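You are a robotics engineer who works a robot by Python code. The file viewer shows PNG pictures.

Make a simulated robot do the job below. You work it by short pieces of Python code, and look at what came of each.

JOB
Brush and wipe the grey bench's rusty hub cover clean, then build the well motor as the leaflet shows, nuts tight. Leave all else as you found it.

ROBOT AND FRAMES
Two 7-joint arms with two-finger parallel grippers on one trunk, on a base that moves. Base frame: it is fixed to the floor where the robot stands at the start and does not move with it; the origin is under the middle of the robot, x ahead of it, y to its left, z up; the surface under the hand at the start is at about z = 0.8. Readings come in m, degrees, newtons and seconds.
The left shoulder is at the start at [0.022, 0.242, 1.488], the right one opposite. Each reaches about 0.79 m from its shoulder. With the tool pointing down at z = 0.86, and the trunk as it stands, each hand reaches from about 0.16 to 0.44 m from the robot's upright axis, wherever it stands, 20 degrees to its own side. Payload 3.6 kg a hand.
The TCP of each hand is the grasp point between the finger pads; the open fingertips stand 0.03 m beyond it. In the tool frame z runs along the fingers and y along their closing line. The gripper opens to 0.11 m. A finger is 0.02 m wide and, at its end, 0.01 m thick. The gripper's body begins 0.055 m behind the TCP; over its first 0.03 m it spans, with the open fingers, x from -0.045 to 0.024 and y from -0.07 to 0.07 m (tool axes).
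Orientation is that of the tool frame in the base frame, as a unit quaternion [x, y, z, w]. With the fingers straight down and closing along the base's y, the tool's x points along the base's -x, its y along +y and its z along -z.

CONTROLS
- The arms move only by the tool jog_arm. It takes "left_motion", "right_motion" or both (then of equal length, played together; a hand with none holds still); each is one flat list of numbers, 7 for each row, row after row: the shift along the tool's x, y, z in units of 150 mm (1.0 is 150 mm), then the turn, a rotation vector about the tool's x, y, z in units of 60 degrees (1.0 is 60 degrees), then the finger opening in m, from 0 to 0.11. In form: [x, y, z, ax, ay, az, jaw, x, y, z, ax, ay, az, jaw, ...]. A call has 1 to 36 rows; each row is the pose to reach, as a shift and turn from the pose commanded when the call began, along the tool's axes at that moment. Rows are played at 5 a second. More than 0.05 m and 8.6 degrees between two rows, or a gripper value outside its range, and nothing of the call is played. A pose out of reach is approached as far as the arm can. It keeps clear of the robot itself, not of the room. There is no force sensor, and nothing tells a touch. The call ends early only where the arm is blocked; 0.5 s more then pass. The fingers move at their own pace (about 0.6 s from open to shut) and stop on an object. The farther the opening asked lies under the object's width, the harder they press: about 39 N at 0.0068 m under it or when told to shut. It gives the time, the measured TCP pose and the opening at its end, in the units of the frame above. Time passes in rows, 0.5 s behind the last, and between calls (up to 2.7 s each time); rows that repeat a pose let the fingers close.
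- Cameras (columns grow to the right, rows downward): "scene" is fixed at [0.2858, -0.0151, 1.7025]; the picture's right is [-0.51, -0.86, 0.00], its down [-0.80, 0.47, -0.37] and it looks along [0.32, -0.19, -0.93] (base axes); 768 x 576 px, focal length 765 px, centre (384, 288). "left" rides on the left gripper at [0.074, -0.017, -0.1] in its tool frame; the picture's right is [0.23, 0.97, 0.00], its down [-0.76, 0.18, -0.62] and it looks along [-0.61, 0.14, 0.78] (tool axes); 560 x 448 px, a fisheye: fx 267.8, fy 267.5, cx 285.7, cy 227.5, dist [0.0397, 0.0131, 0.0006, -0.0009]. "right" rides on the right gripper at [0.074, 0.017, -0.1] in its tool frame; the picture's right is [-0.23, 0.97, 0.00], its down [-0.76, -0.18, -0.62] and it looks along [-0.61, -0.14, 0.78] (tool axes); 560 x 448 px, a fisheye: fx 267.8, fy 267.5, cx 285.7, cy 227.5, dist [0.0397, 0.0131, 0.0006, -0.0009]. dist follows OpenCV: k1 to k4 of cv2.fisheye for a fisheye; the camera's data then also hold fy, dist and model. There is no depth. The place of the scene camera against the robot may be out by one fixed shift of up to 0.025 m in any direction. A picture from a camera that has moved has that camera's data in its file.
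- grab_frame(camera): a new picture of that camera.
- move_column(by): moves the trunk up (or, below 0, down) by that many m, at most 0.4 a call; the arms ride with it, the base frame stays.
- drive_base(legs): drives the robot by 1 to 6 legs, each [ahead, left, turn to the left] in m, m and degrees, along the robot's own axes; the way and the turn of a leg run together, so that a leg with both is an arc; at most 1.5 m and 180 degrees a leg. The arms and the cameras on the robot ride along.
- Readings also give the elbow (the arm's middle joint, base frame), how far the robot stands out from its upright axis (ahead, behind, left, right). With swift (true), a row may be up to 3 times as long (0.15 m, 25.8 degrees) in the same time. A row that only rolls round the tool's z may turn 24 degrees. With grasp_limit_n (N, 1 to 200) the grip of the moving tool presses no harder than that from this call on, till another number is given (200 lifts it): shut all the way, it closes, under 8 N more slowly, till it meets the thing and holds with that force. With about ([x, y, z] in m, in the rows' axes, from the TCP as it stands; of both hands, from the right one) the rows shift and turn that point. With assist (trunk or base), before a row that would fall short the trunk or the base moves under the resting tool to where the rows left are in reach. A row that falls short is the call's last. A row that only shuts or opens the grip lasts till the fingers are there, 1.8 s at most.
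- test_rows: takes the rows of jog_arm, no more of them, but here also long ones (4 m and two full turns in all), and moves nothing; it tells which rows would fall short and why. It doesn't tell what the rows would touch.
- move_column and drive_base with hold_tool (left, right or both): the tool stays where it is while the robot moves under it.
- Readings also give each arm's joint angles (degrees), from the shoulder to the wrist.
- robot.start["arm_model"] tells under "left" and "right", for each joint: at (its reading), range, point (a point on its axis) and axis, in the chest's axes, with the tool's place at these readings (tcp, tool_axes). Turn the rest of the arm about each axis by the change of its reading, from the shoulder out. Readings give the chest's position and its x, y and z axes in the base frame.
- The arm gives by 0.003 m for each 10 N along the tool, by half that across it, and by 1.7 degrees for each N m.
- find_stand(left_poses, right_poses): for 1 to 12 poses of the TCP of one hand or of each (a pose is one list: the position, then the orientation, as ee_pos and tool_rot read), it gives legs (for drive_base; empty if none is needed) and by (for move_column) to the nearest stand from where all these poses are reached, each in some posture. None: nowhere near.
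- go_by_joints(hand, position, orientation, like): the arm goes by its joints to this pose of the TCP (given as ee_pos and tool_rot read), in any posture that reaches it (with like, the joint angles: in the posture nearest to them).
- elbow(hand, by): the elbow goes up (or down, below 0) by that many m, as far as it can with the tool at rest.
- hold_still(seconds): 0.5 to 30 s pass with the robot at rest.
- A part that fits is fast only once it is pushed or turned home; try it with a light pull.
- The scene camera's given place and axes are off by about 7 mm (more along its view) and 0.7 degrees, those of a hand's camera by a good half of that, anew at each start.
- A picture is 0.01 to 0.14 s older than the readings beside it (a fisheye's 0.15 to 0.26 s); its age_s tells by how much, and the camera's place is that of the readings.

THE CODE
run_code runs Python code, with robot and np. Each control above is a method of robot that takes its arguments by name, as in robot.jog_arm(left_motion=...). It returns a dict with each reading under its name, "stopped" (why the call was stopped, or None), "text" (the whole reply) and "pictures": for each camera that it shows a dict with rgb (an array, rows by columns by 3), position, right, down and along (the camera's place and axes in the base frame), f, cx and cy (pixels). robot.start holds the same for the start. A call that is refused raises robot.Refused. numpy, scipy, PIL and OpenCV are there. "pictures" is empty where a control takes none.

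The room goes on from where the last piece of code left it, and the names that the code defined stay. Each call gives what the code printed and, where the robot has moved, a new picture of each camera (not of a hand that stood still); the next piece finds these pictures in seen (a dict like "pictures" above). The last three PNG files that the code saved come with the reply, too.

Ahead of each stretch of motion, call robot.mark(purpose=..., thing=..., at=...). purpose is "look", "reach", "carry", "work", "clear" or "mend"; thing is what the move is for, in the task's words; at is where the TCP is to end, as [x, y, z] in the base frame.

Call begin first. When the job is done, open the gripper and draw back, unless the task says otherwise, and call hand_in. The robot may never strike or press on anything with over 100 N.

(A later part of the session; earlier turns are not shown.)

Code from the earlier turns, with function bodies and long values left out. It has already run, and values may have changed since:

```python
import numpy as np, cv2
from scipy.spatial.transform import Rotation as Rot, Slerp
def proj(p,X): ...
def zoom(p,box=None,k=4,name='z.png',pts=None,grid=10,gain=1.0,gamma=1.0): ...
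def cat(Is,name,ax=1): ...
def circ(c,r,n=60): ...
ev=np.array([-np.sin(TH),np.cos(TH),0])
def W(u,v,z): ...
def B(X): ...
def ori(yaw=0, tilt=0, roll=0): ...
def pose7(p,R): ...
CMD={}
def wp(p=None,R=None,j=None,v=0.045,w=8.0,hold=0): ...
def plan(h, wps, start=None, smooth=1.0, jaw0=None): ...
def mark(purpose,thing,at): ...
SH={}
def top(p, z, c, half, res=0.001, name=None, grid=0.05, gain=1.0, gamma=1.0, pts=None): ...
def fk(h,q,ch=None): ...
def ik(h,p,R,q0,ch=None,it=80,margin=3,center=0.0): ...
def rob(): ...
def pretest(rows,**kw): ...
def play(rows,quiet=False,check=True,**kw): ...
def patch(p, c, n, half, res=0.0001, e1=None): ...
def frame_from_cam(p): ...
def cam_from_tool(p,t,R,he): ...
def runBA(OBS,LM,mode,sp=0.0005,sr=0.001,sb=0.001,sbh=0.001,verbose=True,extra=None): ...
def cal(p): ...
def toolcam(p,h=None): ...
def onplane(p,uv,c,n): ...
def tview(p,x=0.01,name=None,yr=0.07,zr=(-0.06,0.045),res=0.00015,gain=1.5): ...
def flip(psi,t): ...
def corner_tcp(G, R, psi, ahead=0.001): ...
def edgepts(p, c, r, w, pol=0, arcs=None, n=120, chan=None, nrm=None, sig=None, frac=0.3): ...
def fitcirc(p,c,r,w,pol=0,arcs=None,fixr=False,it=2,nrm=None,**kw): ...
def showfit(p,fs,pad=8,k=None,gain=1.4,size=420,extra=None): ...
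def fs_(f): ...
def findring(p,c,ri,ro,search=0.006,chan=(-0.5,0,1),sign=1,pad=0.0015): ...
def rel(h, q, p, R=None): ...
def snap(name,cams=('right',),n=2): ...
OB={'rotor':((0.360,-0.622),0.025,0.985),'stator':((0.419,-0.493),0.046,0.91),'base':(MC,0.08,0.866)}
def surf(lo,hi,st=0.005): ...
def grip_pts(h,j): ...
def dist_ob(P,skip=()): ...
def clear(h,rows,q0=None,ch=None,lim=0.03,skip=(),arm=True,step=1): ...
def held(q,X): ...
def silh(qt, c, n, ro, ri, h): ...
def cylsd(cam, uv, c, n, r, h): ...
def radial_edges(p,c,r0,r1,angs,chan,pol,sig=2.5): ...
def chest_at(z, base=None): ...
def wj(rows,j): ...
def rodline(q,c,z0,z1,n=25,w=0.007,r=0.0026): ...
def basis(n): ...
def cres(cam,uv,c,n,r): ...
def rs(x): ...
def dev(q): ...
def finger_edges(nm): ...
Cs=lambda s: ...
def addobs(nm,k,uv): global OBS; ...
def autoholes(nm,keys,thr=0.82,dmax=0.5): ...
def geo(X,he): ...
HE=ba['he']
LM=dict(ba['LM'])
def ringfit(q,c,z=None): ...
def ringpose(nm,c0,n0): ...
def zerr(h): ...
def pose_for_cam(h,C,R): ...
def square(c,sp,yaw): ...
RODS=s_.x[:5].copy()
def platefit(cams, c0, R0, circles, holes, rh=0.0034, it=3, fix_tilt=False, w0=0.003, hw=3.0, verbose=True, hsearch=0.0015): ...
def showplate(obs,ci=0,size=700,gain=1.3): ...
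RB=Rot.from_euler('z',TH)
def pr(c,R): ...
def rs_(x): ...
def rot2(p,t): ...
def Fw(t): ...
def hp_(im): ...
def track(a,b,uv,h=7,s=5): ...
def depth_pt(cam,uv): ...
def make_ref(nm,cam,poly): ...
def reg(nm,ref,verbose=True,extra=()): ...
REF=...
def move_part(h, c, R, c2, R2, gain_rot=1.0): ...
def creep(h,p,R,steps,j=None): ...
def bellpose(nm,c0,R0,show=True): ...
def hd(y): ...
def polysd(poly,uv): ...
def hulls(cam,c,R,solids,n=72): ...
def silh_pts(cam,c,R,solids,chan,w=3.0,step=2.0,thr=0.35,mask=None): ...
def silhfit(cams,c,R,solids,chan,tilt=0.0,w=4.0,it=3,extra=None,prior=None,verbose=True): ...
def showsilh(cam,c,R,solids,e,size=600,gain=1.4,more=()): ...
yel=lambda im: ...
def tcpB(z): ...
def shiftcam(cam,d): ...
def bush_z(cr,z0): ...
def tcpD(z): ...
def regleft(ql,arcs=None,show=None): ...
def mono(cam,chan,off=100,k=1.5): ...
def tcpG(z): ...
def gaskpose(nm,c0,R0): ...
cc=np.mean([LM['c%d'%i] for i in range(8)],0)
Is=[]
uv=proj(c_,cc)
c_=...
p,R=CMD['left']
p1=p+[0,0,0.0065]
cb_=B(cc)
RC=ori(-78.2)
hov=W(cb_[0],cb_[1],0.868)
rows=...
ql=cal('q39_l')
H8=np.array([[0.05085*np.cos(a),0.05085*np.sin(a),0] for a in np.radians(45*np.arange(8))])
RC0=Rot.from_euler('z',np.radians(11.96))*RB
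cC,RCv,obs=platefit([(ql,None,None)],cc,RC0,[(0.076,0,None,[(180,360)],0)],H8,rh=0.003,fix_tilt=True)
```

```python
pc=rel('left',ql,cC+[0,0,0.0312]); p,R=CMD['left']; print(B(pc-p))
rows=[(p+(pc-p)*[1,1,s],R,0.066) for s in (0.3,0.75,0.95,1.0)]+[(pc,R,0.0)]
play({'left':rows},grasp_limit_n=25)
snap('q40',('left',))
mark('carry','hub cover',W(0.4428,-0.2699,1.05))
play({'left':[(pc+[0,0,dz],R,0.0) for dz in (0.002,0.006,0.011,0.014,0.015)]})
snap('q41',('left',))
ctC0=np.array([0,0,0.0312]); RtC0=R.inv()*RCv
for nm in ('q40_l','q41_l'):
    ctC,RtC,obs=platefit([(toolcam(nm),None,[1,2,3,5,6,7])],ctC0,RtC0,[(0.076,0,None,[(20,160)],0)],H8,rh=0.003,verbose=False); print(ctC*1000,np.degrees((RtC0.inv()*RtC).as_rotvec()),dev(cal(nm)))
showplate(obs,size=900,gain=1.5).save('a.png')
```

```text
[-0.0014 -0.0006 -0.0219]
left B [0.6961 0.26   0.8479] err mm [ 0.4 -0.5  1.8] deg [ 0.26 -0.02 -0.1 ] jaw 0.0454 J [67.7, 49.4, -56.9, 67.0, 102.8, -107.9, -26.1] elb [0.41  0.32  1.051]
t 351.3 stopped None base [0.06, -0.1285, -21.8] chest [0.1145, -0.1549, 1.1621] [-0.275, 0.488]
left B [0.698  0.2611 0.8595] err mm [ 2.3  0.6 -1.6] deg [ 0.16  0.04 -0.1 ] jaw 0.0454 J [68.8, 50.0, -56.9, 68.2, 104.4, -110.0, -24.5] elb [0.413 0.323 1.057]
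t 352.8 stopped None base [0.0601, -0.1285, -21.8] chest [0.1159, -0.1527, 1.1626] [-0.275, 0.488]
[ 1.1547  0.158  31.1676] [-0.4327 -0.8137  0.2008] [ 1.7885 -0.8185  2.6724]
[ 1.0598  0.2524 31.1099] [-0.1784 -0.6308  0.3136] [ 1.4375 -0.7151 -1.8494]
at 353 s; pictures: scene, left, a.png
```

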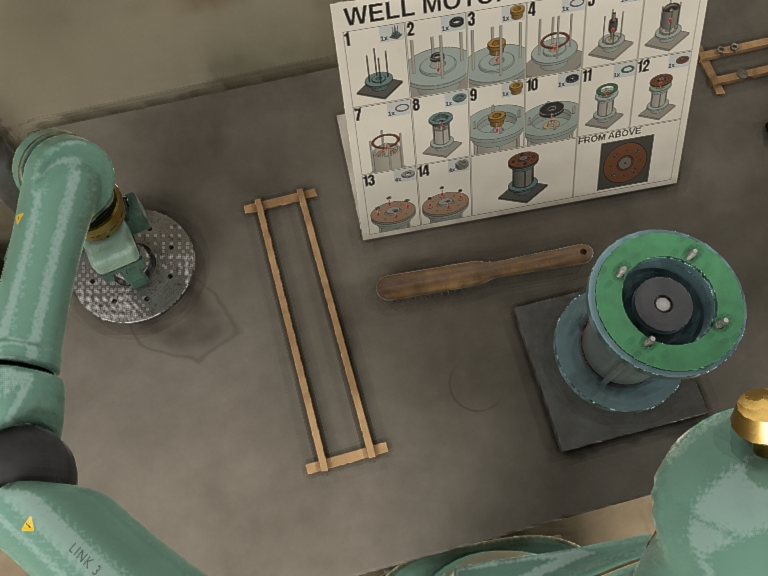

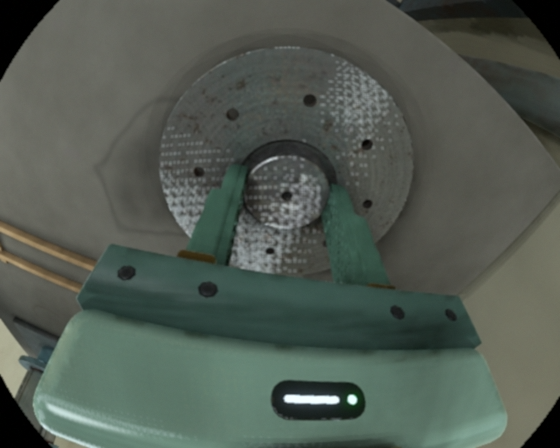

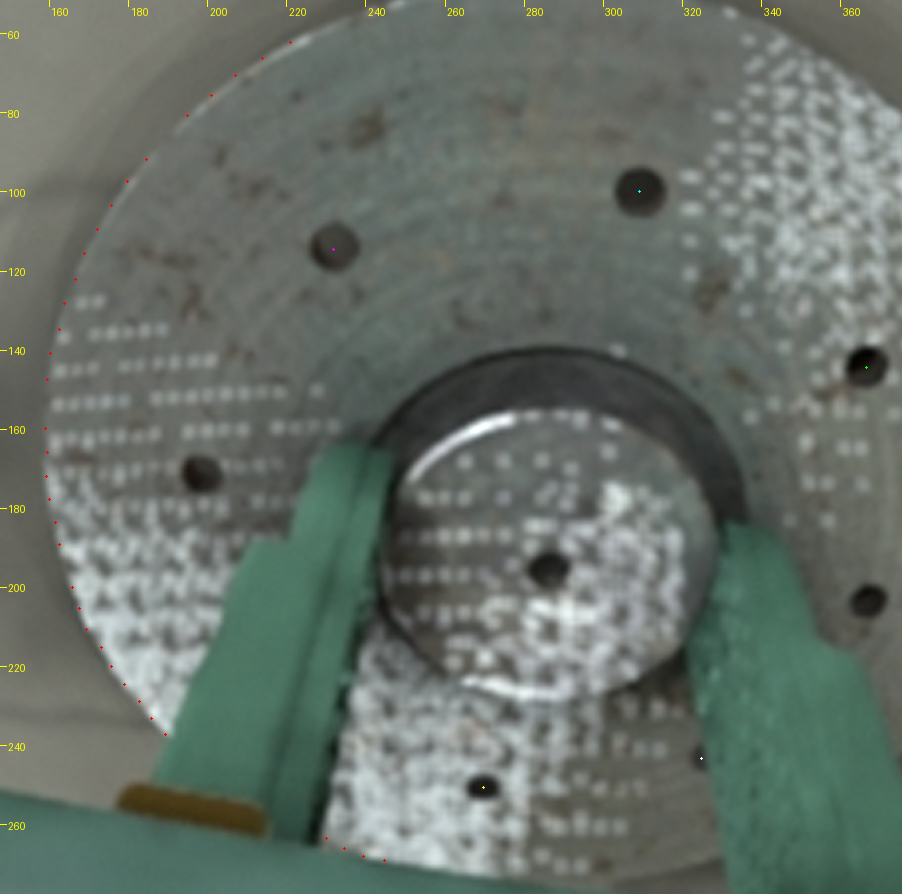

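```python
RT8=Rot.from_euler('z',RODS[4]+np.radians(0.07))*RB     # plate frame with holes 1,3,5,7 on the rods
RP=RT8*RtC.inv(); print(np.degrees(B((RP*ori(-90).inv()).as_rotvec())))
RP=Rot.from_euler('z',(RP*ori(-90).inv()).as_rotvec()[2])*ori(-90)
AXc=W(RODS[0]-0.001,RODS[1]+0.0013,0)
def tcpC(z): return AXc+[0,0,z]-RP.apply(ctC)
rows=plan('left',[wp(W(0.685,0.245,0.90),v=0.025),wp(W(0.56,0.06,1.02)),wp(W(0.49,-0.10,1.105),RP),wp(tcpC(1.075)+0.025*ev,v=0.04),wp(tcpC(1.068),v=0.02),wp(tcpC(1.059),v=0.01),wp(tcpC(1.056),v=0.003),wp(tcpC(1.0558),v=0.0002)])
for p,R,j in rows:
    b=B(p+R.apply(ctC)); d=np.hypot(b[0]-RODS[0],b[1]-RODS[1]); dl=dist_ob(circ(p+R.apply(ctC),0.076))['leaflet']
    if d<0.22 or dl<0.06: print(b.round(3),round(d,3),round(dl,3))
clear('left',wj(rows,0.045))
play({'left':rows},grasp_limit_n=200)
snap('q42',('left','right','scene'))
cr=reg('q42_r',REF); cs=cal('q42_s'); ql=cal('q42_l'); t,R=ql['tool']; c0=t+R.apply(ctC); R0=R*RtC; pr(c0,R0)
cat([zoom(cr,(195,45,400,195),5,None,gain=1.3,pts=[proj(cr,c0+R0.apply(H8)),proj(cr,circ(c0,0.076))]),zoom(cs,(585,200,768,375),4.3,None,pts=[proj(cs,c0+R0.apply(H8)),proj(cs,circ(c0,0.076))])],'a.png')
```

```text
[ 0.1762  0.6314 -0.2879]
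[ 0.496 -0.086  1.067] 0.192 0.174
[ 0.482 -0.123  1.074] 0.152 0.187
[ 0.47  -0.16   1.074] 0.113 0.197
[ 0.457 -0.197  1.075] 0.074 0.207
[ 0.445 -0.234  1.075] 0.036 0.217
[ 0.442 -0.258  1.071] 0.012 0.218
[ 0.442 -0.268  1.064] 0.002 0.215
[ 0.442 -0.268  1.057] 0.002 0.213
[ 0.442 -0.268  1.056] 0.002 0.213
[ 0.442 -0.268  1.056] 0.002 0.213
rows 21 ikerr 0.0001 q [ 111.  -10.  -79.   86.  144. -124.   57.] elbow [0.48 0.01 1.22] []
left B [ 0.442  -0.2708  1.0846] err mm [ 0.6 -1.3 -2.3] deg [0.   0.   0.03] jaw 0.0453 J [110.5, -9.7, -79.1, 86.7, 143.3, -123.8, 56.9] elb [0.482 0.01  1.222]
t 357.5 stopped None base [0.0601, -0.1285, -21.8] chest [0.1138, -0.155, 1.1637] [-0.275, 0.488]
reg q42_r n 120 near 1 shift [ 0.29 -0.54  0.61] [ 0.03 -0.03 -0.02] mad 0.03 near res [-0.39 -0.88]
c [ 442.15 -270.44 1053.83] rot deg [-0.07 -0.55  0.22]
at 357 s; pictures: scene, left, a.png
```

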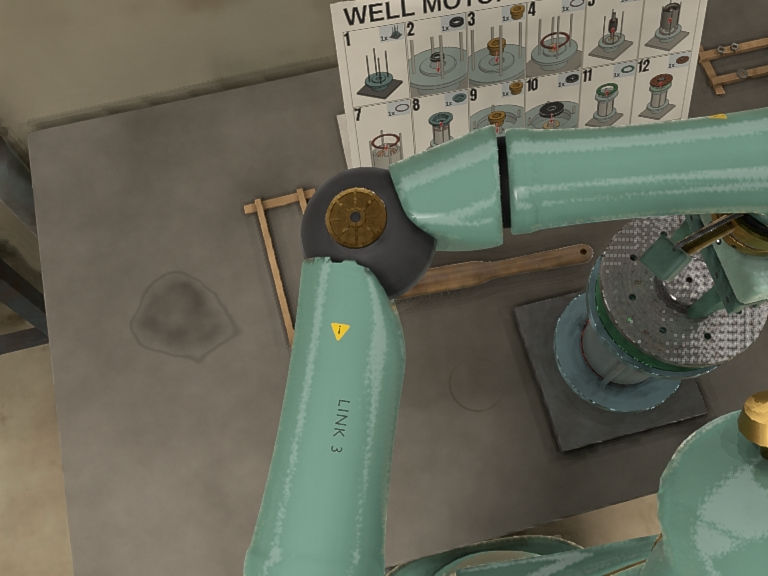

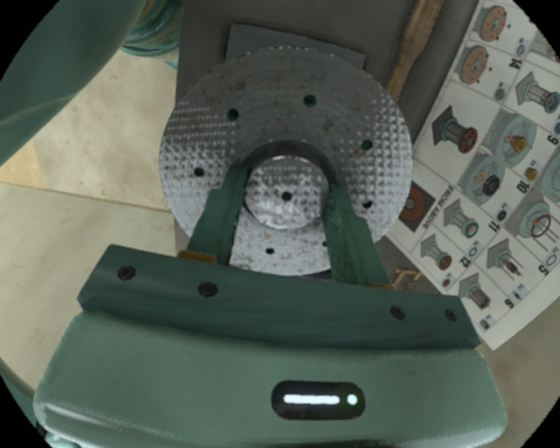

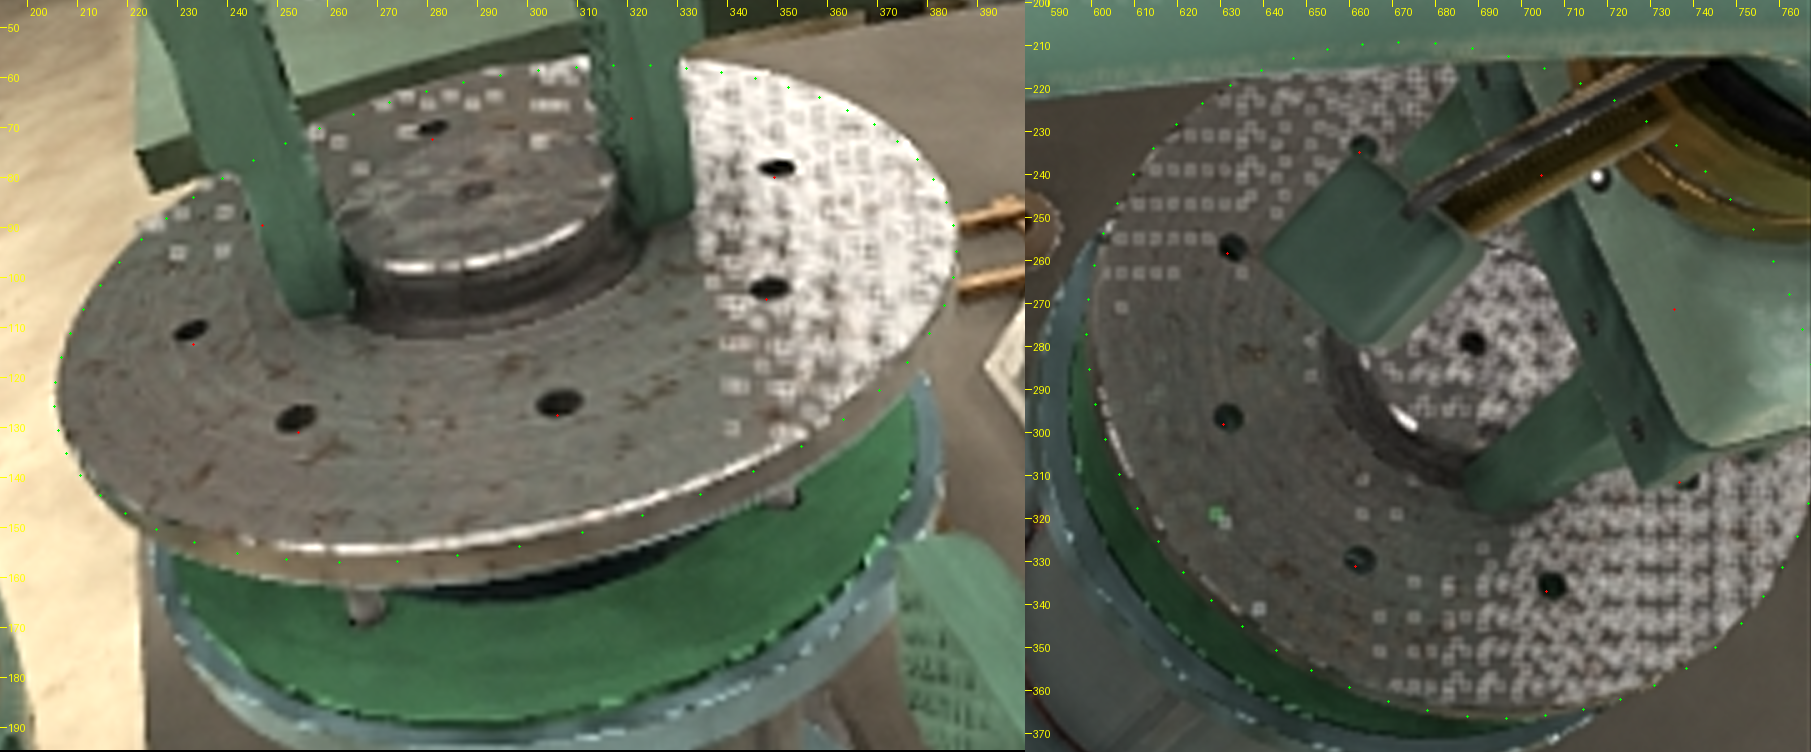

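```python
def coverpose(cr,cs,c0,R0,hr=(0,2,4,5,6,7),hs=(0,1,2,3,4)):
    cams=[(cr,[],list(hr)),(cs,[],list(hs))]
    c,R,obs=platefit(cams,c0,R0,None,H8,rh=0.0031,w0=0.004); pr(c,R)
    print('hole bottoms - tips',(B(c+R.apply(H8[[1,7,3,5]]-[0,0,0.005]))-B(square(RODS[:3],RODS[3],RODS[4]))).round(4)*1000)
    return c,R,obs
cC,RCv,obs=coverpose(cr,cs,c0+[0,0,0.002],R0)
print([fs_(fitcirc(cr,cC+RCv.apply(H8[i]),0.0032,0.0012,1,n=40)) for i in (5,6,7)])
for dz in (0.005,0.006): print(dz,fs_(fitcirc(cr,cC-[0,0,dz],0.076,0.003,0,arcs=[(215,300)])))
ctC2,RtC2,obs=platefit([(toolcam('q42_l'),None,[0,1,2,3,4,5,6])],ctC,RtC,[],H8,rh=0.003,verbose=False); print(ctC2*1000,np.degrees((RtC.inv()*RtC2).as_rotvec()))
```

```text
cam 0 hole 0 sc 0.96 res [ 0.06 -0.01]
  cam 0 hole 2 sc 0.88 res [-0.24  0.06]
  cam 0 hole 4 sc 0.98 res [-0.06  0.07]
  cam 0 hole 5 sc 0.98 res [-0.07  0.08]
  cam 0 hole 6 sc 0.98 res [-0.1   0.01]
  cam 0 hole 7 sc 0.90 res [-0.03 -0.01]
  cam 1 hole 0 sc 0.71 res [-0.13 -0.35]
  cam 1 hole 1 sc 0.92 res [-0.28 -0.27]
  cam 1 hole 2 sc 0.97 res [-0.2  -0.02]
  cam 1 hole 3 sc 0.92 res [ 0.03 -0.1 ]
  cam 1 hole 4 sc 0.89 res [ 0.31 -0.27]
c [ 442.66 -270.86 1056.17] rot deg [-0.02 -0.03  0.17]
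hole bottoms - tips [[ 0.1 -1.1 19.1]
 [ 0.1 -1.2 19.1]
 [ 0.  -1.1 19.1]
 [ 0.  -1.2 19.1]]
['c [ 406.82 -306.83 1056.16] r 3.21 n 40/40 rms 0.14', 'c [ 442.96 -321.76 1056.19] r 3.17 n 40/40 rms 0.13', 'c [ 478.87 -306.7  1056.2 ] r 3.12 n 40/40 rms 0.16']
0.005 c [ 442.54 -275.   1051.17] r 74.12 n 27/28 rms 0.18
0.006 c [ 442.75 -272.75 1050.17] r 75.27 n 27/29 rms 0.20
[ 1.1459  0.0861 30.9194] [-0.1874  0.3106 -0.3047]
at 357 s; pictures: none, as the robot has not moved
```

```python
p,R=CMD['left']; p1=p+W(0,0.0011,0)
play({'left':[(p1+[0,0,-dz],R,0.0) for dz in (0.004,0.009,0.0125,0.0138,0.014)]})
snap('q43',('right','scene')); cr=reg('q43_r',REF); cs=cal('q43_s')
cC,RCv,obs=coverpose(cr,cs,cC+W(0,0.0011,-0.014),RCv)
```

```text
left B [ 0.4433 -0.2702  1.0708] err mm [ 2.  -1.8 -2.1] deg [0.   0.   0.03] jaw 0.0453 J [108.6, -9.4, -79.9, 87.9, 141.0, -122.8, 56.7] elb [0.484 0.012 1.21 ]
t 358.5 stopped None base [0.0601, -0.1285, -21.8] chest [0.1141, -0.1553, 1.1636] [-0.275, 0.488]
reg q43_r n 123 near 1 shift [ 0.32 -0.23  0.21] [ 0.    0.04 -0.02] mad 0.02 near res [-0.27 -0.64]
  cam 0 hole 0 sc 0.91 res [ 0.12 -0.19]
  cam 0 hole 2 sc 0.98 res [ 0.06 -0.01]
  cam 0 hole 4 sc 0.97 res [-0.11  0.1 ]
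  cam 0 hole 5 sc 0.99 res [-0.04 -0.04]
  cam 0 hole 6 sc 0.99 res [-0.23  0.04]
  cam 0 hole 7 sc 0.86 res [0.07 0.06]
  cam 1 hole 0 sc 0.80 res [-0.12 -0.36]
  cam 1 hole 1 sc 0.87 res [-0.47 -0.52]
  cam 1 hole 2 sc 0.98 res [-0.29  0.07]
  cam 1 hole 3 sc 0.85 res [ 0.06 -0.04]
  cam 1 hole 4 sc 0.91 res [0.25 0.08]
c [ 442.97 -269.35 1042.68] rot deg [ 0.05 -0.07  0.11]
hole bottoms - tips [[0.4 0.4 5.7]
 [0.4 0.3 5.6]
 [0.3 0.4 5.6]
 [0.3 0.4 5.5]]
at 359 s; pictures: scene, left
```

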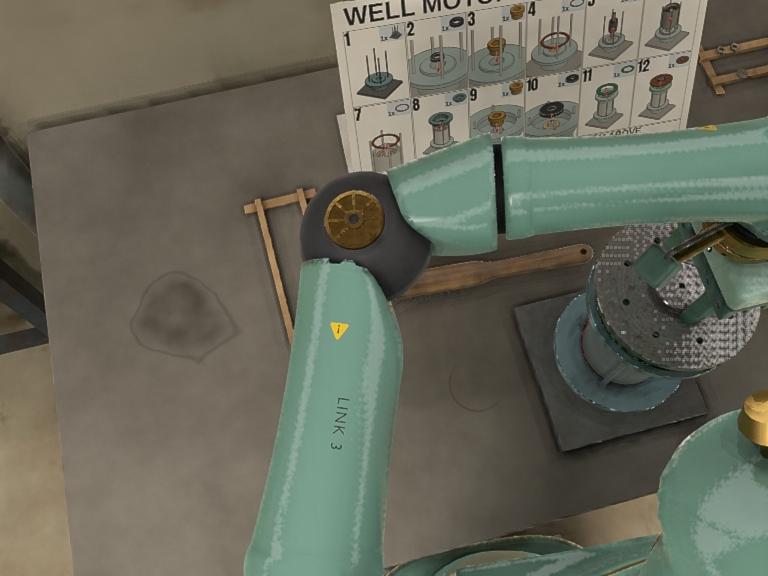

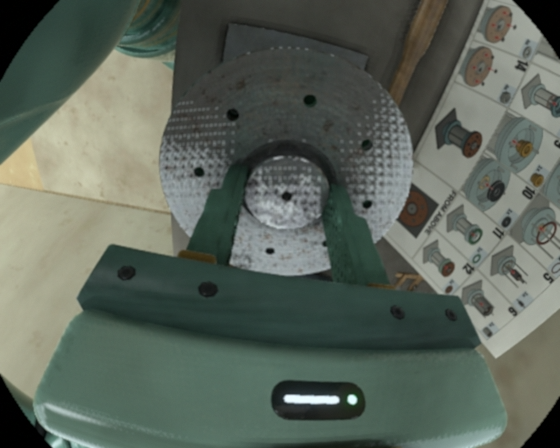

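```python
p,R=CMD['left']; p1=p+W(-0.0003,-0.0004,0)
play({'left':[(p1+[0,0,-dz],R,0.0) for dz in (0.001,0.003,0.005,0.007,0.009,0.0105,0.011)]})
snap('q44',('right','scene')); cr=reg('q44_r',REF); cs=cal('q44_s')
cC,RCv,obs=coverpose(cr,cs,cC+W(-0.0003,-0.0004,-0.011),RCv,hr=(0,2,4,6),hs=(0,2,4))
zoom(cr,(205,60,400,205),5,'a.png',gain=1.3)
```

```text
left B [ 0.4422 -0.2704  1.0602] err mm [ 1.1 -1.6 -1.7] deg [0.   0.   0.03] jaw 0.0453 J [107.3, -9.3, -80.5, 88.6, 139.4, -122.0, 56.6] elb [0.486 0.013 1.206]
t 360.2 stopped None base [0.0601, -0.1285, -21.8] chest [0.1141, -0.1552, 1.1636] [-0.275, 0.488]
reg q44_r n 124 near 1 shift [ 0.29 -0.37  0.11] [ 0.01  0.03 -0.01] mad 0.02 near res [-0.34 -0.87]
  cam 0 hole 0 sc 0.95 res [ 0.36 -0.04]
  cam 0 hole 2 sc 0.97 res [0.11 0.  ]
  cam 0 hole 4 sc 0.98 res [-0.05 -0.01]
  cam 0 hole 6 sc 0.99 res [-0.04  0.05]
  cam 1 hole 0 sc 0.88 res [-0.13 -0.29]
  cam 1 hole 2 sc 0.97 res [-0.02  0.04]
  cam 1 hole 4 sc 0.87 res [0.15 0.24]
c [ 442.55 -269.86 1031.42] rot deg [-0.02  0.03  0.12]
hole bottoms - tips [[-0.  -0.1 -5.7]
 [-0.  -0.2 -5.7]
 [-0.1 -0.1 -5.7]
 [-0.1 -0.2 -5.6]]
at 360 s; pictures: scene, left, a.png
```

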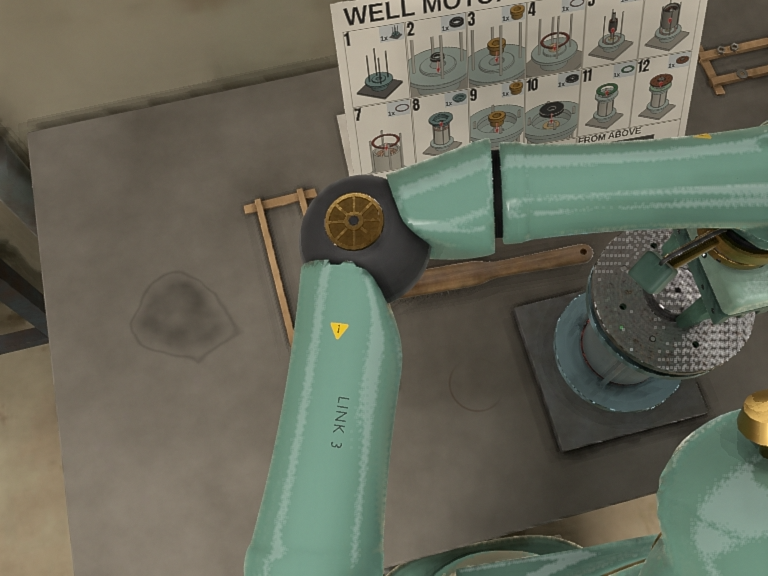

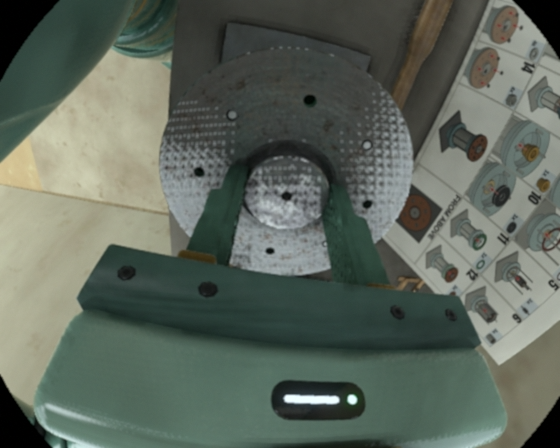

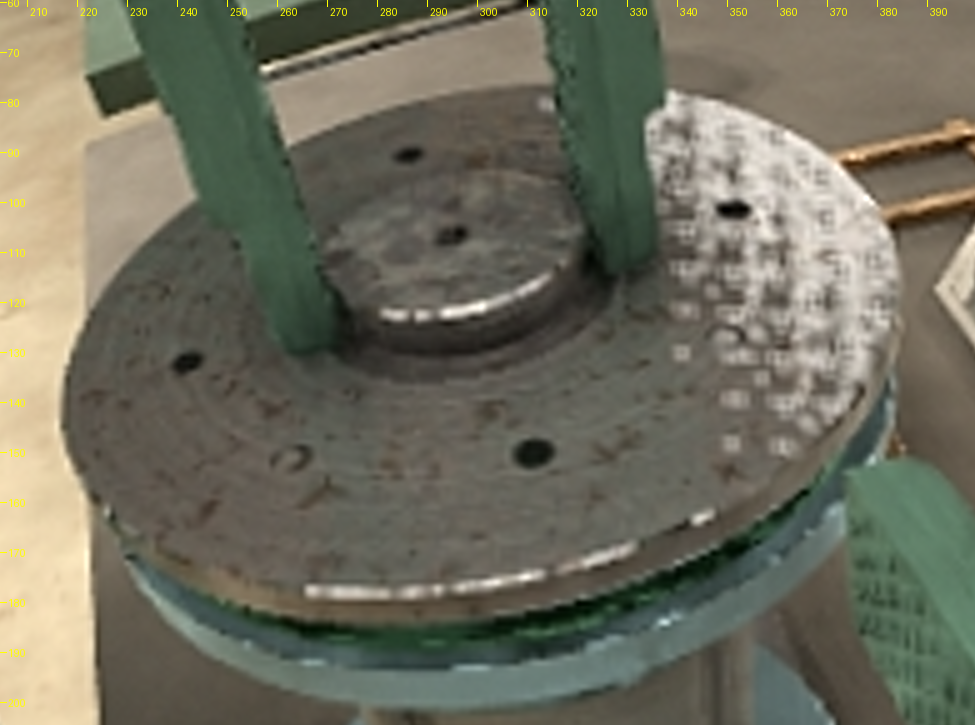

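```python
p,R=CMD['left']
mark('work','hub cover',p-[0,0,0.0105])
play({'left':[(p+[0,0,-dz],R,0.0) for dz in (0.003,0.006,0.009,0.012,0.0145,0.0155)]})
snap('q45',('right','scene','left')); cr=reg('q45_r',REF); cs=cal('q45_s')
cC,RCv,obs=coverpose(cr,cs,cC+W(0,0,-0.0105),RCv,hr=(0,2,4,6),hs=(0,2,4))
zoom(cr,(205,70,400,215),5,'a.png',gain=1.3)
```

```text
left B [ 0.4434 -0.2691  1.0503] err mm [ 2.3 -0.3  3.9] deg [0.   0.   0.03] jaw 0.0453 J [106.0, -9.3, -81.2, 89.0, 137.7, -121.2, 56.2] elb [0.488 0.015 1.199]
t 361.6 stopped None base [0.0601, -0.1285, -21.8] chest [0.1136, -0.1546, 1.1639] [-0.275, 0.488]
reg q45_r n 125 near 1 shift [-0.14  0.13  0.33] [-0.02  0.02 -0.01] mad 0.02 near res [-0.13 -0.34]
  cam 0 hole 0 sc 0.90 res [ 0.57 -0.01]
  cam 0 hole 2 sc 0.98 res [ 0.01 -0.  ]
  cam 0 hole 4 sc 0.97 res [-0.13  0.  ]
  cam 0 hole 6 sc 0.98 res [0.01 0.04]
  cam 1 hole 0 sc 0.84 res [-0.01 -0.09]
  cam 1 hole 2 sc 0.98 res [-0.1   0.04]
  cam 1 hole 4 sc 0.84 res [0.04 0.02]
c [ 442.5  -270.   1021.74] rot deg [-0.03  0.09  0.19]
hole bottoms - tips [[ -0.1  -0.2 -15.4]
 [ -0.   -0.3 -15.4]
 [ -0.2  -0.3 -15.3]
 [ -0.1  -0.4 -15.3]]
at 362 s; pictures: scene, left, a.png
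```

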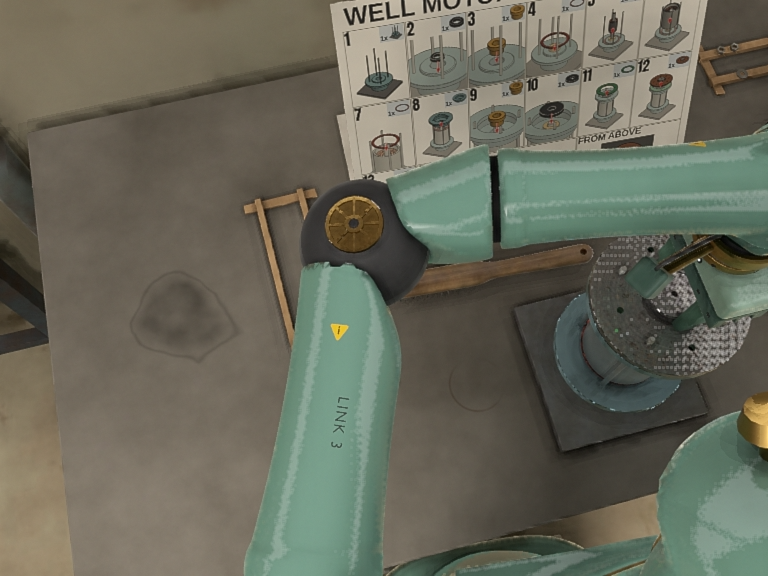

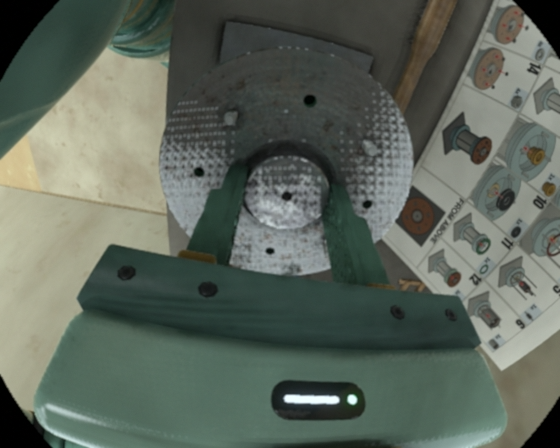

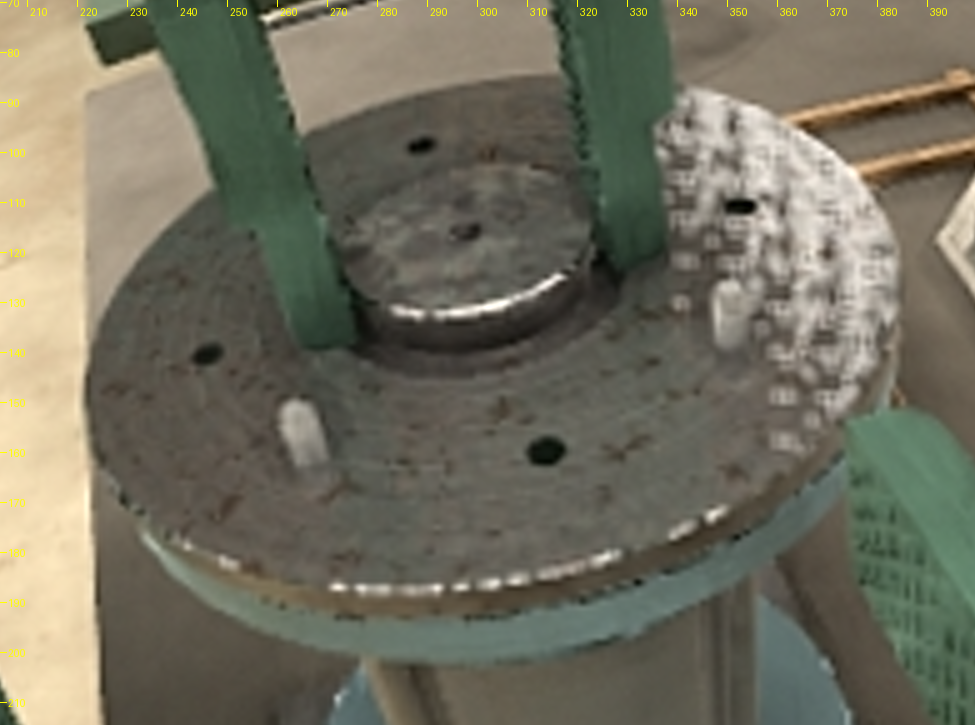

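```python
COV=cC.copy(); RCOV=RCv
TIPS=square(RODS[:3],RODS[3],RODS[4])
tg={'w0':(W(0.7816,-0.593,0.840),ori(-90)),'w3':(W(0.7816,-0.7425,0.840),ori(-90)),'n0':(W(0.824,-0.58,0.843),ori(-90)),'n0h':(W(0.824,-0.58,0.875),ori(-90)),'n3':(W(0.781,-0.774,0.843),ori(-90)),
    'r0':(TIPS[0]+[0,0,0.04],ori(-90)),'r3':(TIPS[3]+[0,0,0.02],ori(-90)),'r0w':(TIPS[0]+[0,0,0.2],ori(-90)),'wr':(W(0.6,-0.6,0.833),ori(0))}
q0=np.array([70,30,-70,70,-100,100,0.])
for b in ((0.088,-0.50,13),(0.088,-0.48,22),(0.088,-0.45,28),(0.11,-0.48,20)):
    for z in (1.16,1.10):
        ch=chest_at(z,b); out=[]
        for k,(p,R) in tg.items():
            qq,e=ik('right',p,R,q0,ch,center=10); out.append('%s %s'%(k,('q2=%d q4=%d q7=%d'%(qq[1],qq[3],qq[6])) if e<1e-3 else 'X%.3f'%e))
        print(b,z,B(fk('right',q0,ch)[2][1]).round(3),out)
print(sorted(set((tuple(np.round(np.r_[B([v['base'][0],v['base'][1],0])[:2],v['base'][2]+16],2))) for v in SH.values() if 'base' in v)))
r=robot.find_stand(right_poses=[pose7(*tg[k]) for k in ('w0','w3','n0','n0h','n3','r0','r3','r0w','wr')]); print(r['text'])
```

```text
(0.088, -0.5, 13) 1.16 [ 0.223 -0.716  1.157] ['w0 q2=18 q4=38 q7=-83', 'w3 q2=37 q4=47 q7=-93', 'n0 X0.025', 'n0h X0.021', 'n3 q2=40 q4=46 q7=-97', 'r0 X0.002', 'r3 q2=-7 q4=92 q7=-9', 'r0w X0.028', 'wr q2=43 q4=103 q7=-128']
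(0.088, -0.5, 13) 1.1 [ 0.247 -0.71   1.096] ['w0 q2=28 q4=58 q7=-75', 'w3 q2=46 q4=64 q7=-88', 'n0 q2=14 q4=29 q7=-91', 'n0h q2=15 q4=32 q7=-91', 'n3 q2=49 q4=63 q7=-92', 'r0 X0.002', 'r3 q2=-7 q4=92 q7=-11', 'r0w X0.034', 'wr q2=48 q4=113 q7=-127']
(0.088, -0.48, 22) 1.16 [ 0.255 -0.672  1.157] ['w0 q2=41 q4=60 q7=-74', 'w3 q2=58 q4=61 q7=-90', 'n0 q2=29 q4=35 q7=-88', 'n0h q2=31 q4=40 q7=-87', 'n3 q2=60 q4=59 q7=-94', 'r0 q2=-2 q4=78 q7=-22', 'r3 q2=6 q4=106 q7=0', 'r0w q2=-9 q4=55 q7=-47', 'wr q2=62 q4=113 q7=-128']
(0.088, -0.48, 22) 1.1 [ 0.278 -0.663  1.096] ['w0 q2=49 q4=74 q7=-71', 'w3 q2=66 q4=74 q7=-89', 'n0 q2=40 q4=56 q7=-80', 'n0h q2=40 q4=57 q7=-81', 'n3 q2=68 q4=72 q7=-93', 'r0 q2=-2 q4=78 q7=-23', 'r3 q2=6 q4=106 q7=-1', 'r0w q2=-12 q4=45 q7=-58', 'wr q2=68 q4=123 q7=-130']
(0.088, -0.45, 28) 1.16 [ 0.274 -0.624  1.157] ['w0 q2=57 q4=70 q7=-73', 'w3 q2=71 q4=65 q7=-92', 'n0 q2=47 q4=51 q7=-83', 'n0h q2=49 q4=55 q7=-83', 'n3 q2=73 q4=62 q7=-97', 'r0 q2=11 q4=93 q7=-14', 'r3 q2=18 q4=119 q7=5', 'r0w q2=6 q4=74 q7=-36', 'wr q2=78 q4=119 q7=-131']
(0.088, -0.45, 28) 1.1 [ 0.296 -0.612  1.096] ['w0 q2=64 q4=82 q7=-73', 'w3 q2=79 q4=76 q7=-93', 'n0 q2=56 q4=66 q7=-80', 'n0h q2=56 q4=68 q7=-82', 'n3 q2=81 q4=73 q7=-98', 'r0 q2=11 q4=94 q7=-16', 'r3 q2=17 q4=118 q7=4', 'r0w q2=4 q4=67 q7=-44', 'wr q2=85 q4=128 q7=-136']
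(0.11, -0.48, 20) 1.16 [ 0.27  -0.678  1.157] ['w0 q2=41 q4=66 q7=-70', 'w3 q2=58 q4=67 q7=-86', 'n0 q2=31 q4=45 q7=-81', 'n0h q2=33 q4=49 q7=-81', 'n3 q2=61 q4=66 q7=-90', 'r0 q2=-6 q4=78 q7=-20', 'r3 q2=2 q4=106 q7=1', 'r0w q2=-11 q4=55 q7=-44', 'wr q2=60 q4=116 q7=-125']
(0.11, -0.48, 20) 1.1 [ 0.293 -0.669  1.096] ['w0 q2=48 q4=79 q7=-67', 'w3 q2=66 q4=79 q7=-85', 'n0 q2=40 q4=63 q7=-76', 'n0h q2=40 q4=64 q7=-77', 'n3 q2=69 q4=78 q7=-90', 'r0 q2=-6 q4=78 q7=-21', 'r3 q2=2 q4=105 q7=0', 'r0w q2=-15 q4=46 q7=-56', 'wr q2=65 q4=126 q7=-126']
[(np.float64(-0.0), np.float64(-0.0), np.float64(16.0)), (np.float64(0.06), np.float64(-0.36), np.float64(2.0)), (np.float64(0.08), np.float64(-0.02), np.float64(-10.2)), (np.float64(0.08), np.float64(-0.02), np.float64(-10.1)), (np.float64(0.09), np.float64(-0.5), np.float64(12.4)), (np.float64(0.09), np.float64(-0.5), np.float64(13.4)), (np.float64(0.09), np.float64(-0.11), np.float64(-5.8)), (np.float64(0.1), np.float64(0.13), np.float64(29.5))]
legs: [[0.075, -0.525, 0.0], [0.0, 0.0, 90.0]]
by: 0.0
at 362 s; pictures: scene
```

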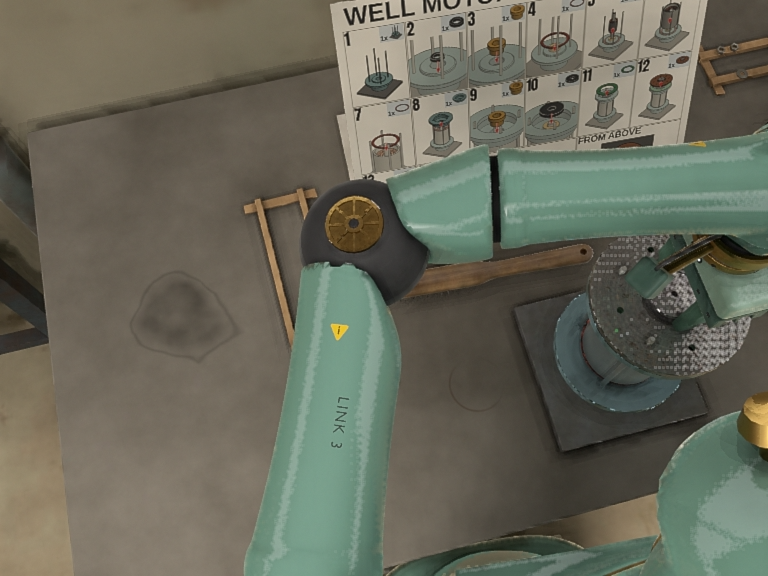

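```python
OB['stator']=(RODS[:2],0.076,1.022); OB['shaft']=(RODS[:2],0.028,1.033)
NB=np.array([0.085,-0.47,26.0]); ob=rob()
def carryover(p,R,a,b):
    # pose that, riding with the base from stand a to stand b, ends at (p,R)
    Rz=Rot.from_euler('z',np.radians(a[2]-b[2])); return W(a[0],a[1],0)+Rz.apply(p-W(b[0],b[1],0)),Rz*R
RL=flip(-88,86); pL=pose_for_cam('left',W(0.43,-0.07,1.075),RL); print('observer',B(pL))
pL0,RL0=carryover(pL+W(0,0.035,0.01),RL,ob,NB); pR0,RR0=carryover(W(0.63,-0.62,0.97),ori(-90),ob,NB); print(B(pL0),B(pR0))
p,R=CMD['left']; p1=p+[0,0,0.0055]
rowsL=plan('left',[wp(np.r_[p[:2],1.095],v=0.025),wp(W(0.49,-0.14,1.09),ori(-60)),wp(W(0.55,-0.02,1.04),ori(0,0,-25)),wp(pL0,RL0)],start=(p1,R),jaw0=0.056)
rowsL=[(a,b,min(0.10,0.056+0.004*max(0,i-2))) for i,(a,b,c) in enumerate(rowsL)]
rowsR=plan('right',[wp(pR0,RR0,0.03,v=0.02,w=5)])
qL=clear('left',rowsL,lim=0.05); qR=clear('right',rowsR,lim=0.05)
n=len(rowsL); print(pretest({'left':rowsL,'right':rowsR+[rowsR[-1]]*(n-len(rowsR))}))
ch=chest_at(1.16,NB); print(ik('left',pL,RL,qL,ch)); 
for s in np.linspace(0,1,6):
    b=ob+(NB-ob)*s; out=[]
    for h,(pp,RR_,j),qq in (('left',rowsL[-1],qL),('right',rowsR[-1],qR)):
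        a,Ra=carryover(pp,RR_,b,ob); P=fk(h,qq,chest_at(1.16,b))[2]
        d=dist_ob(np.concatenate([a+Ra.apply(v) for v in grip_pts(h,j).values()])); d2=dist_ob(np.r_[np.linspace(P[1],P[3],8),np.linspace(P[3],P[5],8)])
        out.append((h,B(a).round(2),min(d,key=d.get),round(min(d.values()),3),min(d2,key=d2.get),round(min(d2.values())-0.06,3)))
    print(out)
qv=cam_from_tool(SH['q45_l'],pL,RL,HE['left']); print(proj(qv,TIPS).round())
```

```text
observer [ 0.4149 -0.1679  0.9926]
[0.5512 0.0057 1.0026] [ 0.4773 -0.5216  0.97  ]
rows 27 ikerr 0.0413 q [  37.   33.  -17.   88.  161. -115.  146.] elbow [0.36 0.27 0.94] [(1.0, 'fing', 'shaft', 0), (12.0, 'fing', 'stator', 0), (21.8, 'fing', 'rod2', 0), (22.2, 'fing', 'rod0', 0), (24.2, 'fing', 'rod1', 0), (24.6, 'fing', 'rod3', 0)]
rows 17 ikerr 0.0000 q [  67.   72.  -52.  116. -140.  125.  -68.] elbow [ 0.23 -0.66  1.11] [(42.3, 'fing', 'stator', 0)]
(False, 'left hand would fall short: row 24, 25, 26, 27 (row 24: joint 5 at its end (1 is at the shoulder); short by 0.001 m and 5.0 degrees; another posture of the arm reaches the last pose; with assist the robot looks for a place from which the rows are in reach)')
(array([  38.12  ,   29.7492,  -20.9359,   94.239 ,  161.    , -112.7256,  147.0785]), np.float64(0.005840261369343134))
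[('left', array([0.55, 0.01, 1.  ]), 'leaflet', np.float64(0.08), 'table', np.float64(0.071)), ('right', array([ 0.48, -0.52,  0.97]), 'stand', np.float64(0.118), 'stator', np.float64(0.159))]
[('left', array([ 0.53, -0.02,  1.  ]), 'leaflet', np.float64(0.093), 'table', np.float64(0.071)), ('right', array([ 0.52, -0.55,  0.97]), 'leaflet', np.float64(0.122), 'leaflet', np.float64(0.162))]
[('left', array([ 0.51, -0.04,  1.  ]), 'leaflet', np.float64(0.122), 'table', np.float64(0.071)), ('right', array([ 0.56, -0.57,  0.97]), 'leaflet', np.float64(0.11), 'leaflet', np.float64(0.126))]
[('left', array([ 0.48, -0.07,  1.  ]), 'stator', np.float64(0.105), 'table', np.float64(0.071)), ('right', array([ 0.59, -0.59,  0.97]), 'leaflet', np.float64(0.088), 'leaflet', np.float64(0.096))]
[('left', array([ 0.45, -0.1 ,  1.  ]), 'stator', np.float64(0.072), 'table', np.float64(0.071)), ('right', array([ 0.61, -0.61,  0.97]), 'leaflet', np.float64(0.073), 'leaflet', np.float64(0.093))]
[('left', array([ 0.41, -0.13,  1.  ]), 'stator', np.float64(0.034), 'table', np.float64(0.079)), ('right', array([ 0.63, -0.62,  0.97]), 'leaflet', np.float64(0.072), 'leaflet', np.float64(0.105))]
[[203.  83.]
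 [229.  66.]
 [318. 107.]
 [313.  83.]]
at 362 s; pictures: scene
```

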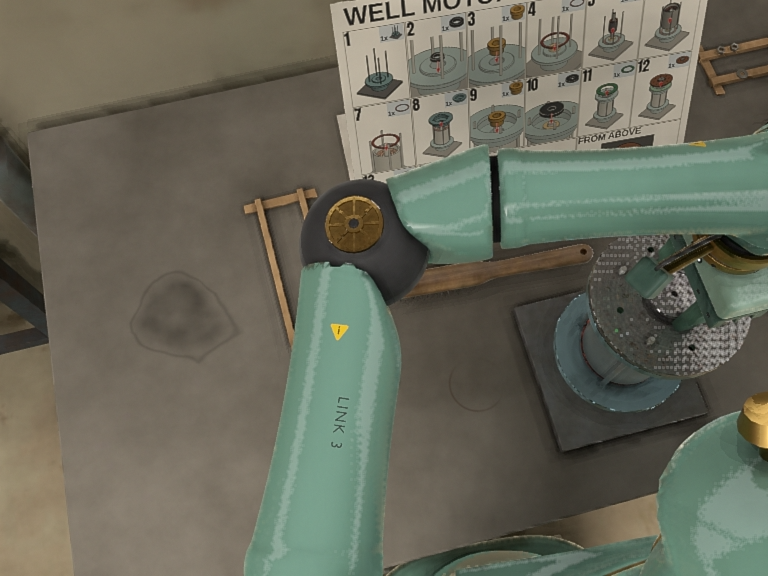

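```python
for psi,t_ in ((-75,75),(-65,75),(-60,78),(-70,70)):
    RL=flip(psi,t_); C=W(RODS[0],RODS[1],1.082)-0.19*hd(psi+8); pL=pose_for_cam('left',C,RL)
    pL0,RL0=carryover(pL-0.035*hd(psi)+[0,0,0.01],RL,ob,NB)
    rowsL=plan('left',[wp(np.r_[p[:2],1.095],v=0.025),wp(W(0.48,-0.15,1.09),ori(-65)),wp(W(0.50,-0.07,1.05),ori(0,0,-15)),wp(pL0,RL0)],start=(p1,R),jaw0=0.056)
    rowsL=[(a,b,min(0.10,0.056+0.004*max(0,i-2))) for i,(a,b,c) in enumerate(rowsL)]
    print(psi,t_,B(C).round(3),B(pL).round(3),B(pL0).round(3)); qL=clear('left',rowsL[3:],lim=0.04); n=len(rowsL)
    print(pretest({'left':rowsL,'right':rowsR+[rowsR[-1]]*(n-len(rowsR))}))
    qq=clear('left',[(pL,RL,0.10)],qL,chest_at(1.16,NB),lim=0.05)
    print(proj(cam_from_tool(SH['q45_l'],pL,RL,HE['left']),TIPS).round().tolist())
```

```text
-75 75 [ 0.368 -0.095  1.082] [ 0.371 -0.177  0.983] [0.501 0.025 0.993]
rows 24 ikerr 0.0000 q [ 43.  63. -42. 112. 161. -77. 122.] elbow [0.33 0.38 1.04] [(35.0, 'fing', 'shaft', 0), (35.9, 'fing', 'rod2', 0), (38.9, 'fing', 'stator', 1)]
(True, 'every row is in reach')
rows 1 ikerr 0.0000 q [ 43.  59. -45. 116. 153. -70. 124.] elbow [0.04 0.07 1.02] [(0.9, 'fing', 'stator', 0), (42.2, 'fing', 'rod2', 0), (48.9, 'fing', 'shaft', 0)]
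[[166.0, 38.0], [223.0, 19.0], [277.0, 64.0], [308.0, 41.0]]
-65 75 [ 0.339 -0.11   1.082] [ 0.356 -0.191  0.983] [0.475 0.022 0.993]
rows 24 ikerr 0.0000 q [ 45.  76. -54. 124. 161. -53. 108.] elbow [0.3  0.41 1.09] [(36.5, 'fing', 'shaft', 0), (37.1, 'fing', 'rod2', 0), (38.8, 'fing', 'stator', 1)]
(True, 'every row is in reach')
rows 1 ikerr 0.0000 q [ 48.  70. -57. 127. 150. -45. 114.] elbow [0.01 0.08 1.06] [(0.9, 'fing', 'stator', 0), (34.0, 'fing', 'rod2', 0), (48.9, 'fing', 'shaft', 0)]
[[165.0, 34.0], [233.0, 20.0], [261.0, 63.0], [314.0, 45.0]]
-60 78 [ 0.326 -0.12   1.082] [ 0.352 -0.203  0.987] [0.462 0.014 0.997]
rows 25 ikerr 0.0000 q [ 36.  78. -48. 129. 161. -43. 102.] elbow [0.28 0.41 1.09] [(35.6, 'fing', 'shaft', 0), (36.4, 'fing', 'rod2', 0), (38.8, 'fing', 'stator', 1)]
(True, 'every row is in reach')
rows 1 ikerr 0.0001 q [ 41.  71. -53. 132. 146. -36. 112.] elbow [-0.    0.08  1.06] [(-4.0, 'fing', 'stator', 0), (26.4, 'fing', 'rod2', 0), (44.0, 'fing', 'shaft', 0)]
[[164.0, 47.0], [236.0, 35.0], [250.0, 77.0], [312.0, 61.0]]
-70 70 [ 0.353 -0.102  1.082] [ 0.36  -0.175  0.976] [0.49  0.033 0.986]
rows 24 ikerr 0.0000 q [ 58.  74. -64. 118. 161. -62. 113.] elbow [0.32 0.4  1.1 ] [(35.0, 'fing', 'shaft', 0), (35.9, 'fing', 'rod2', 0), (38.9, 'fing', 'stator', 1)]
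(True, 'every row is in reach')
rows 1 ikerr 0.0000 q [ 59.  69. -66. 122. 152. -54. 116.] elbow [0.03 0.09 1.08] [(9.8, 'fing', 'stator', 0), (45.0, 'fing', 'rod2', 0)]
[[168.0, 11.0], [232.0, -6.0], [275.0, 39.0], [318.0, 19.0]]
at 362 s; pictures: scene
```

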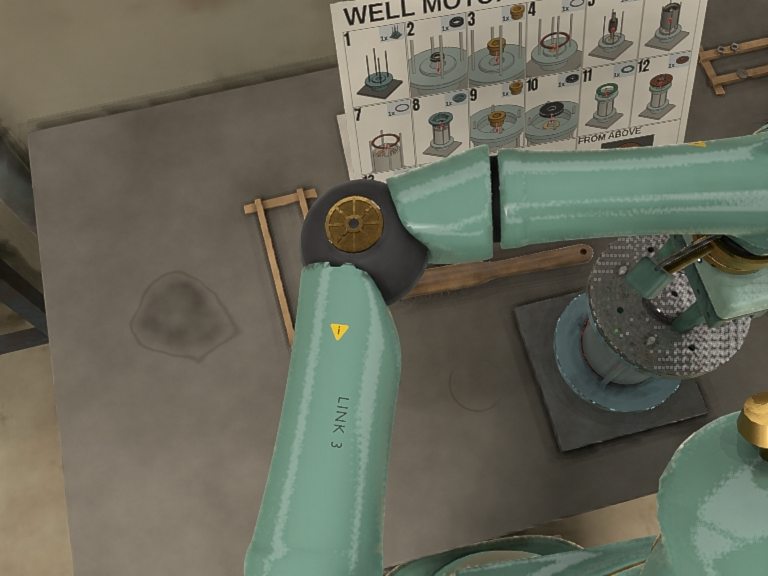

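```python
for psi,t_ in ((-70,84),(-64,84),(-76,82)):
    RL=flip(psi,t_); C=W(RODS[0],RODS[1],1.088)-0.205*hd(psi-3); pL=pose_for_cam('left',C,RL)
    pL0,RL0=carryover(pL-0.03*hd(psi)+[0,0,0.0],RL,ob,NB)
    rowsL=plan('left',[wp(np.r_[p[:2],1.095],v=0.025),wp(W(0.48,-0.15,1.09),ori(-65)),wp(W(0.50,-0.06,1.05),ori(0,0,-15)),wp(pL0,RL0)],start=(p1,R),jaw0=0.056)
    rowsL=[(a,b,min(0.11,0.056+0.004*max(0,i-2))) for i,(a,b,c) in enumerate(rowsL)]
    print(psi,t_,B(C).round(3),B(pL).round(3),B(pL0).round(3)); qL=clear('left',rowsL[3:],lim=0.04); n=len(rowsL)
    print(pretest({'left':rowsL,'right':rowsR+[rowsR[-1]]*(n-len(rowsR))}))
    qq=clear('left',[(pL,RL,0.11)],qL,chest_at(1.16,NB),lim=0.05)
    print(proj(cam_from_tool(SH['q45_l'],pL,RL,HE['left']),TIPS).round().tolist())
```

```text
-70 84 [ 0.383 -0.074  1.088] [ 0.398 -0.169  1.002] [0.524 0.014 1.002]
rows 24 ikerr 0.0000 q [ 35.  56. -32. 108. 161. -76. 122.] elbow [0.32 0.36 1.  ] [(37.0, 'fing', 'shaft', 0), (37.6, 'fing', 'rod2', 0), (38.8, 'fing', 'stator', 1)]
(True, 'every row is in reach')
rows 1 ikerr 0.0000 q [ 36.  53. -34. 112. 154. -70. 125.] elbow [0.05 0.05 0.99] [(16.4, 'fing', 'stator', 0), (49.6, 'fing', 'rod2', 0)]
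[[221.0, 88.0], [264.0, 74.0], [320.0, 120.0], [340.0, 98.0]]
-64 84 [ 0.363 -0.081  1.088] [ 0.387 -0.174  1.002] [0.509 0.015 1.002]
rows 25 ikerr 0.0000 q [ 31.  63. -34. 116. 161. -62. 114.] elbow [0.3  0.38 1.03] [(35.8, 'fing', 'shaft', 0), (36.5, 'fing', 'rod2', 0), (38.8, 'fing', 'stator', 1)]
(True, 'every row is in reach')
rows 1 ikerr 0.0000 q [ 35.  60. -38. 119. 153. -55. 117.] elbow [0.02 0.06 1.01] [(16.4, 'fing', 'stator', 0)]
[[219.0, 85.0], [270.0, 74.0], [313.0, 119.0], [343.0, 101.0]]
-76 82 [ 0.403 -0.068  1.088] [ 0.408 -0.162  0.999] [0.539 0.014 0.999]
rows 24 ikerr 0.0001 q [ 38.  48. -29. 100. 161. -92. 132.] elbow [0.35 0.33 0.98] [(35.9, 'fing', 'shaft', 0), (36.6, 'fing', 'rod2', 0), (38.8, 'fing', 'stator', 1)]
(True, 'every row is in reach')
rows 1 ikerr 0.0000 q [ 38.  45. -30. 105. 155. -86. 134.] elbow [0.08 0.03 0.97] [(18.8, 'fing', 'stator', 0), (49.9, 'fing', 'rod2', 0)]
[[224.0, 81.0], [261.0, 64.0], [329.0, 111.0], [339.0, 87.0]]
at 362 s; pictures: scene
```

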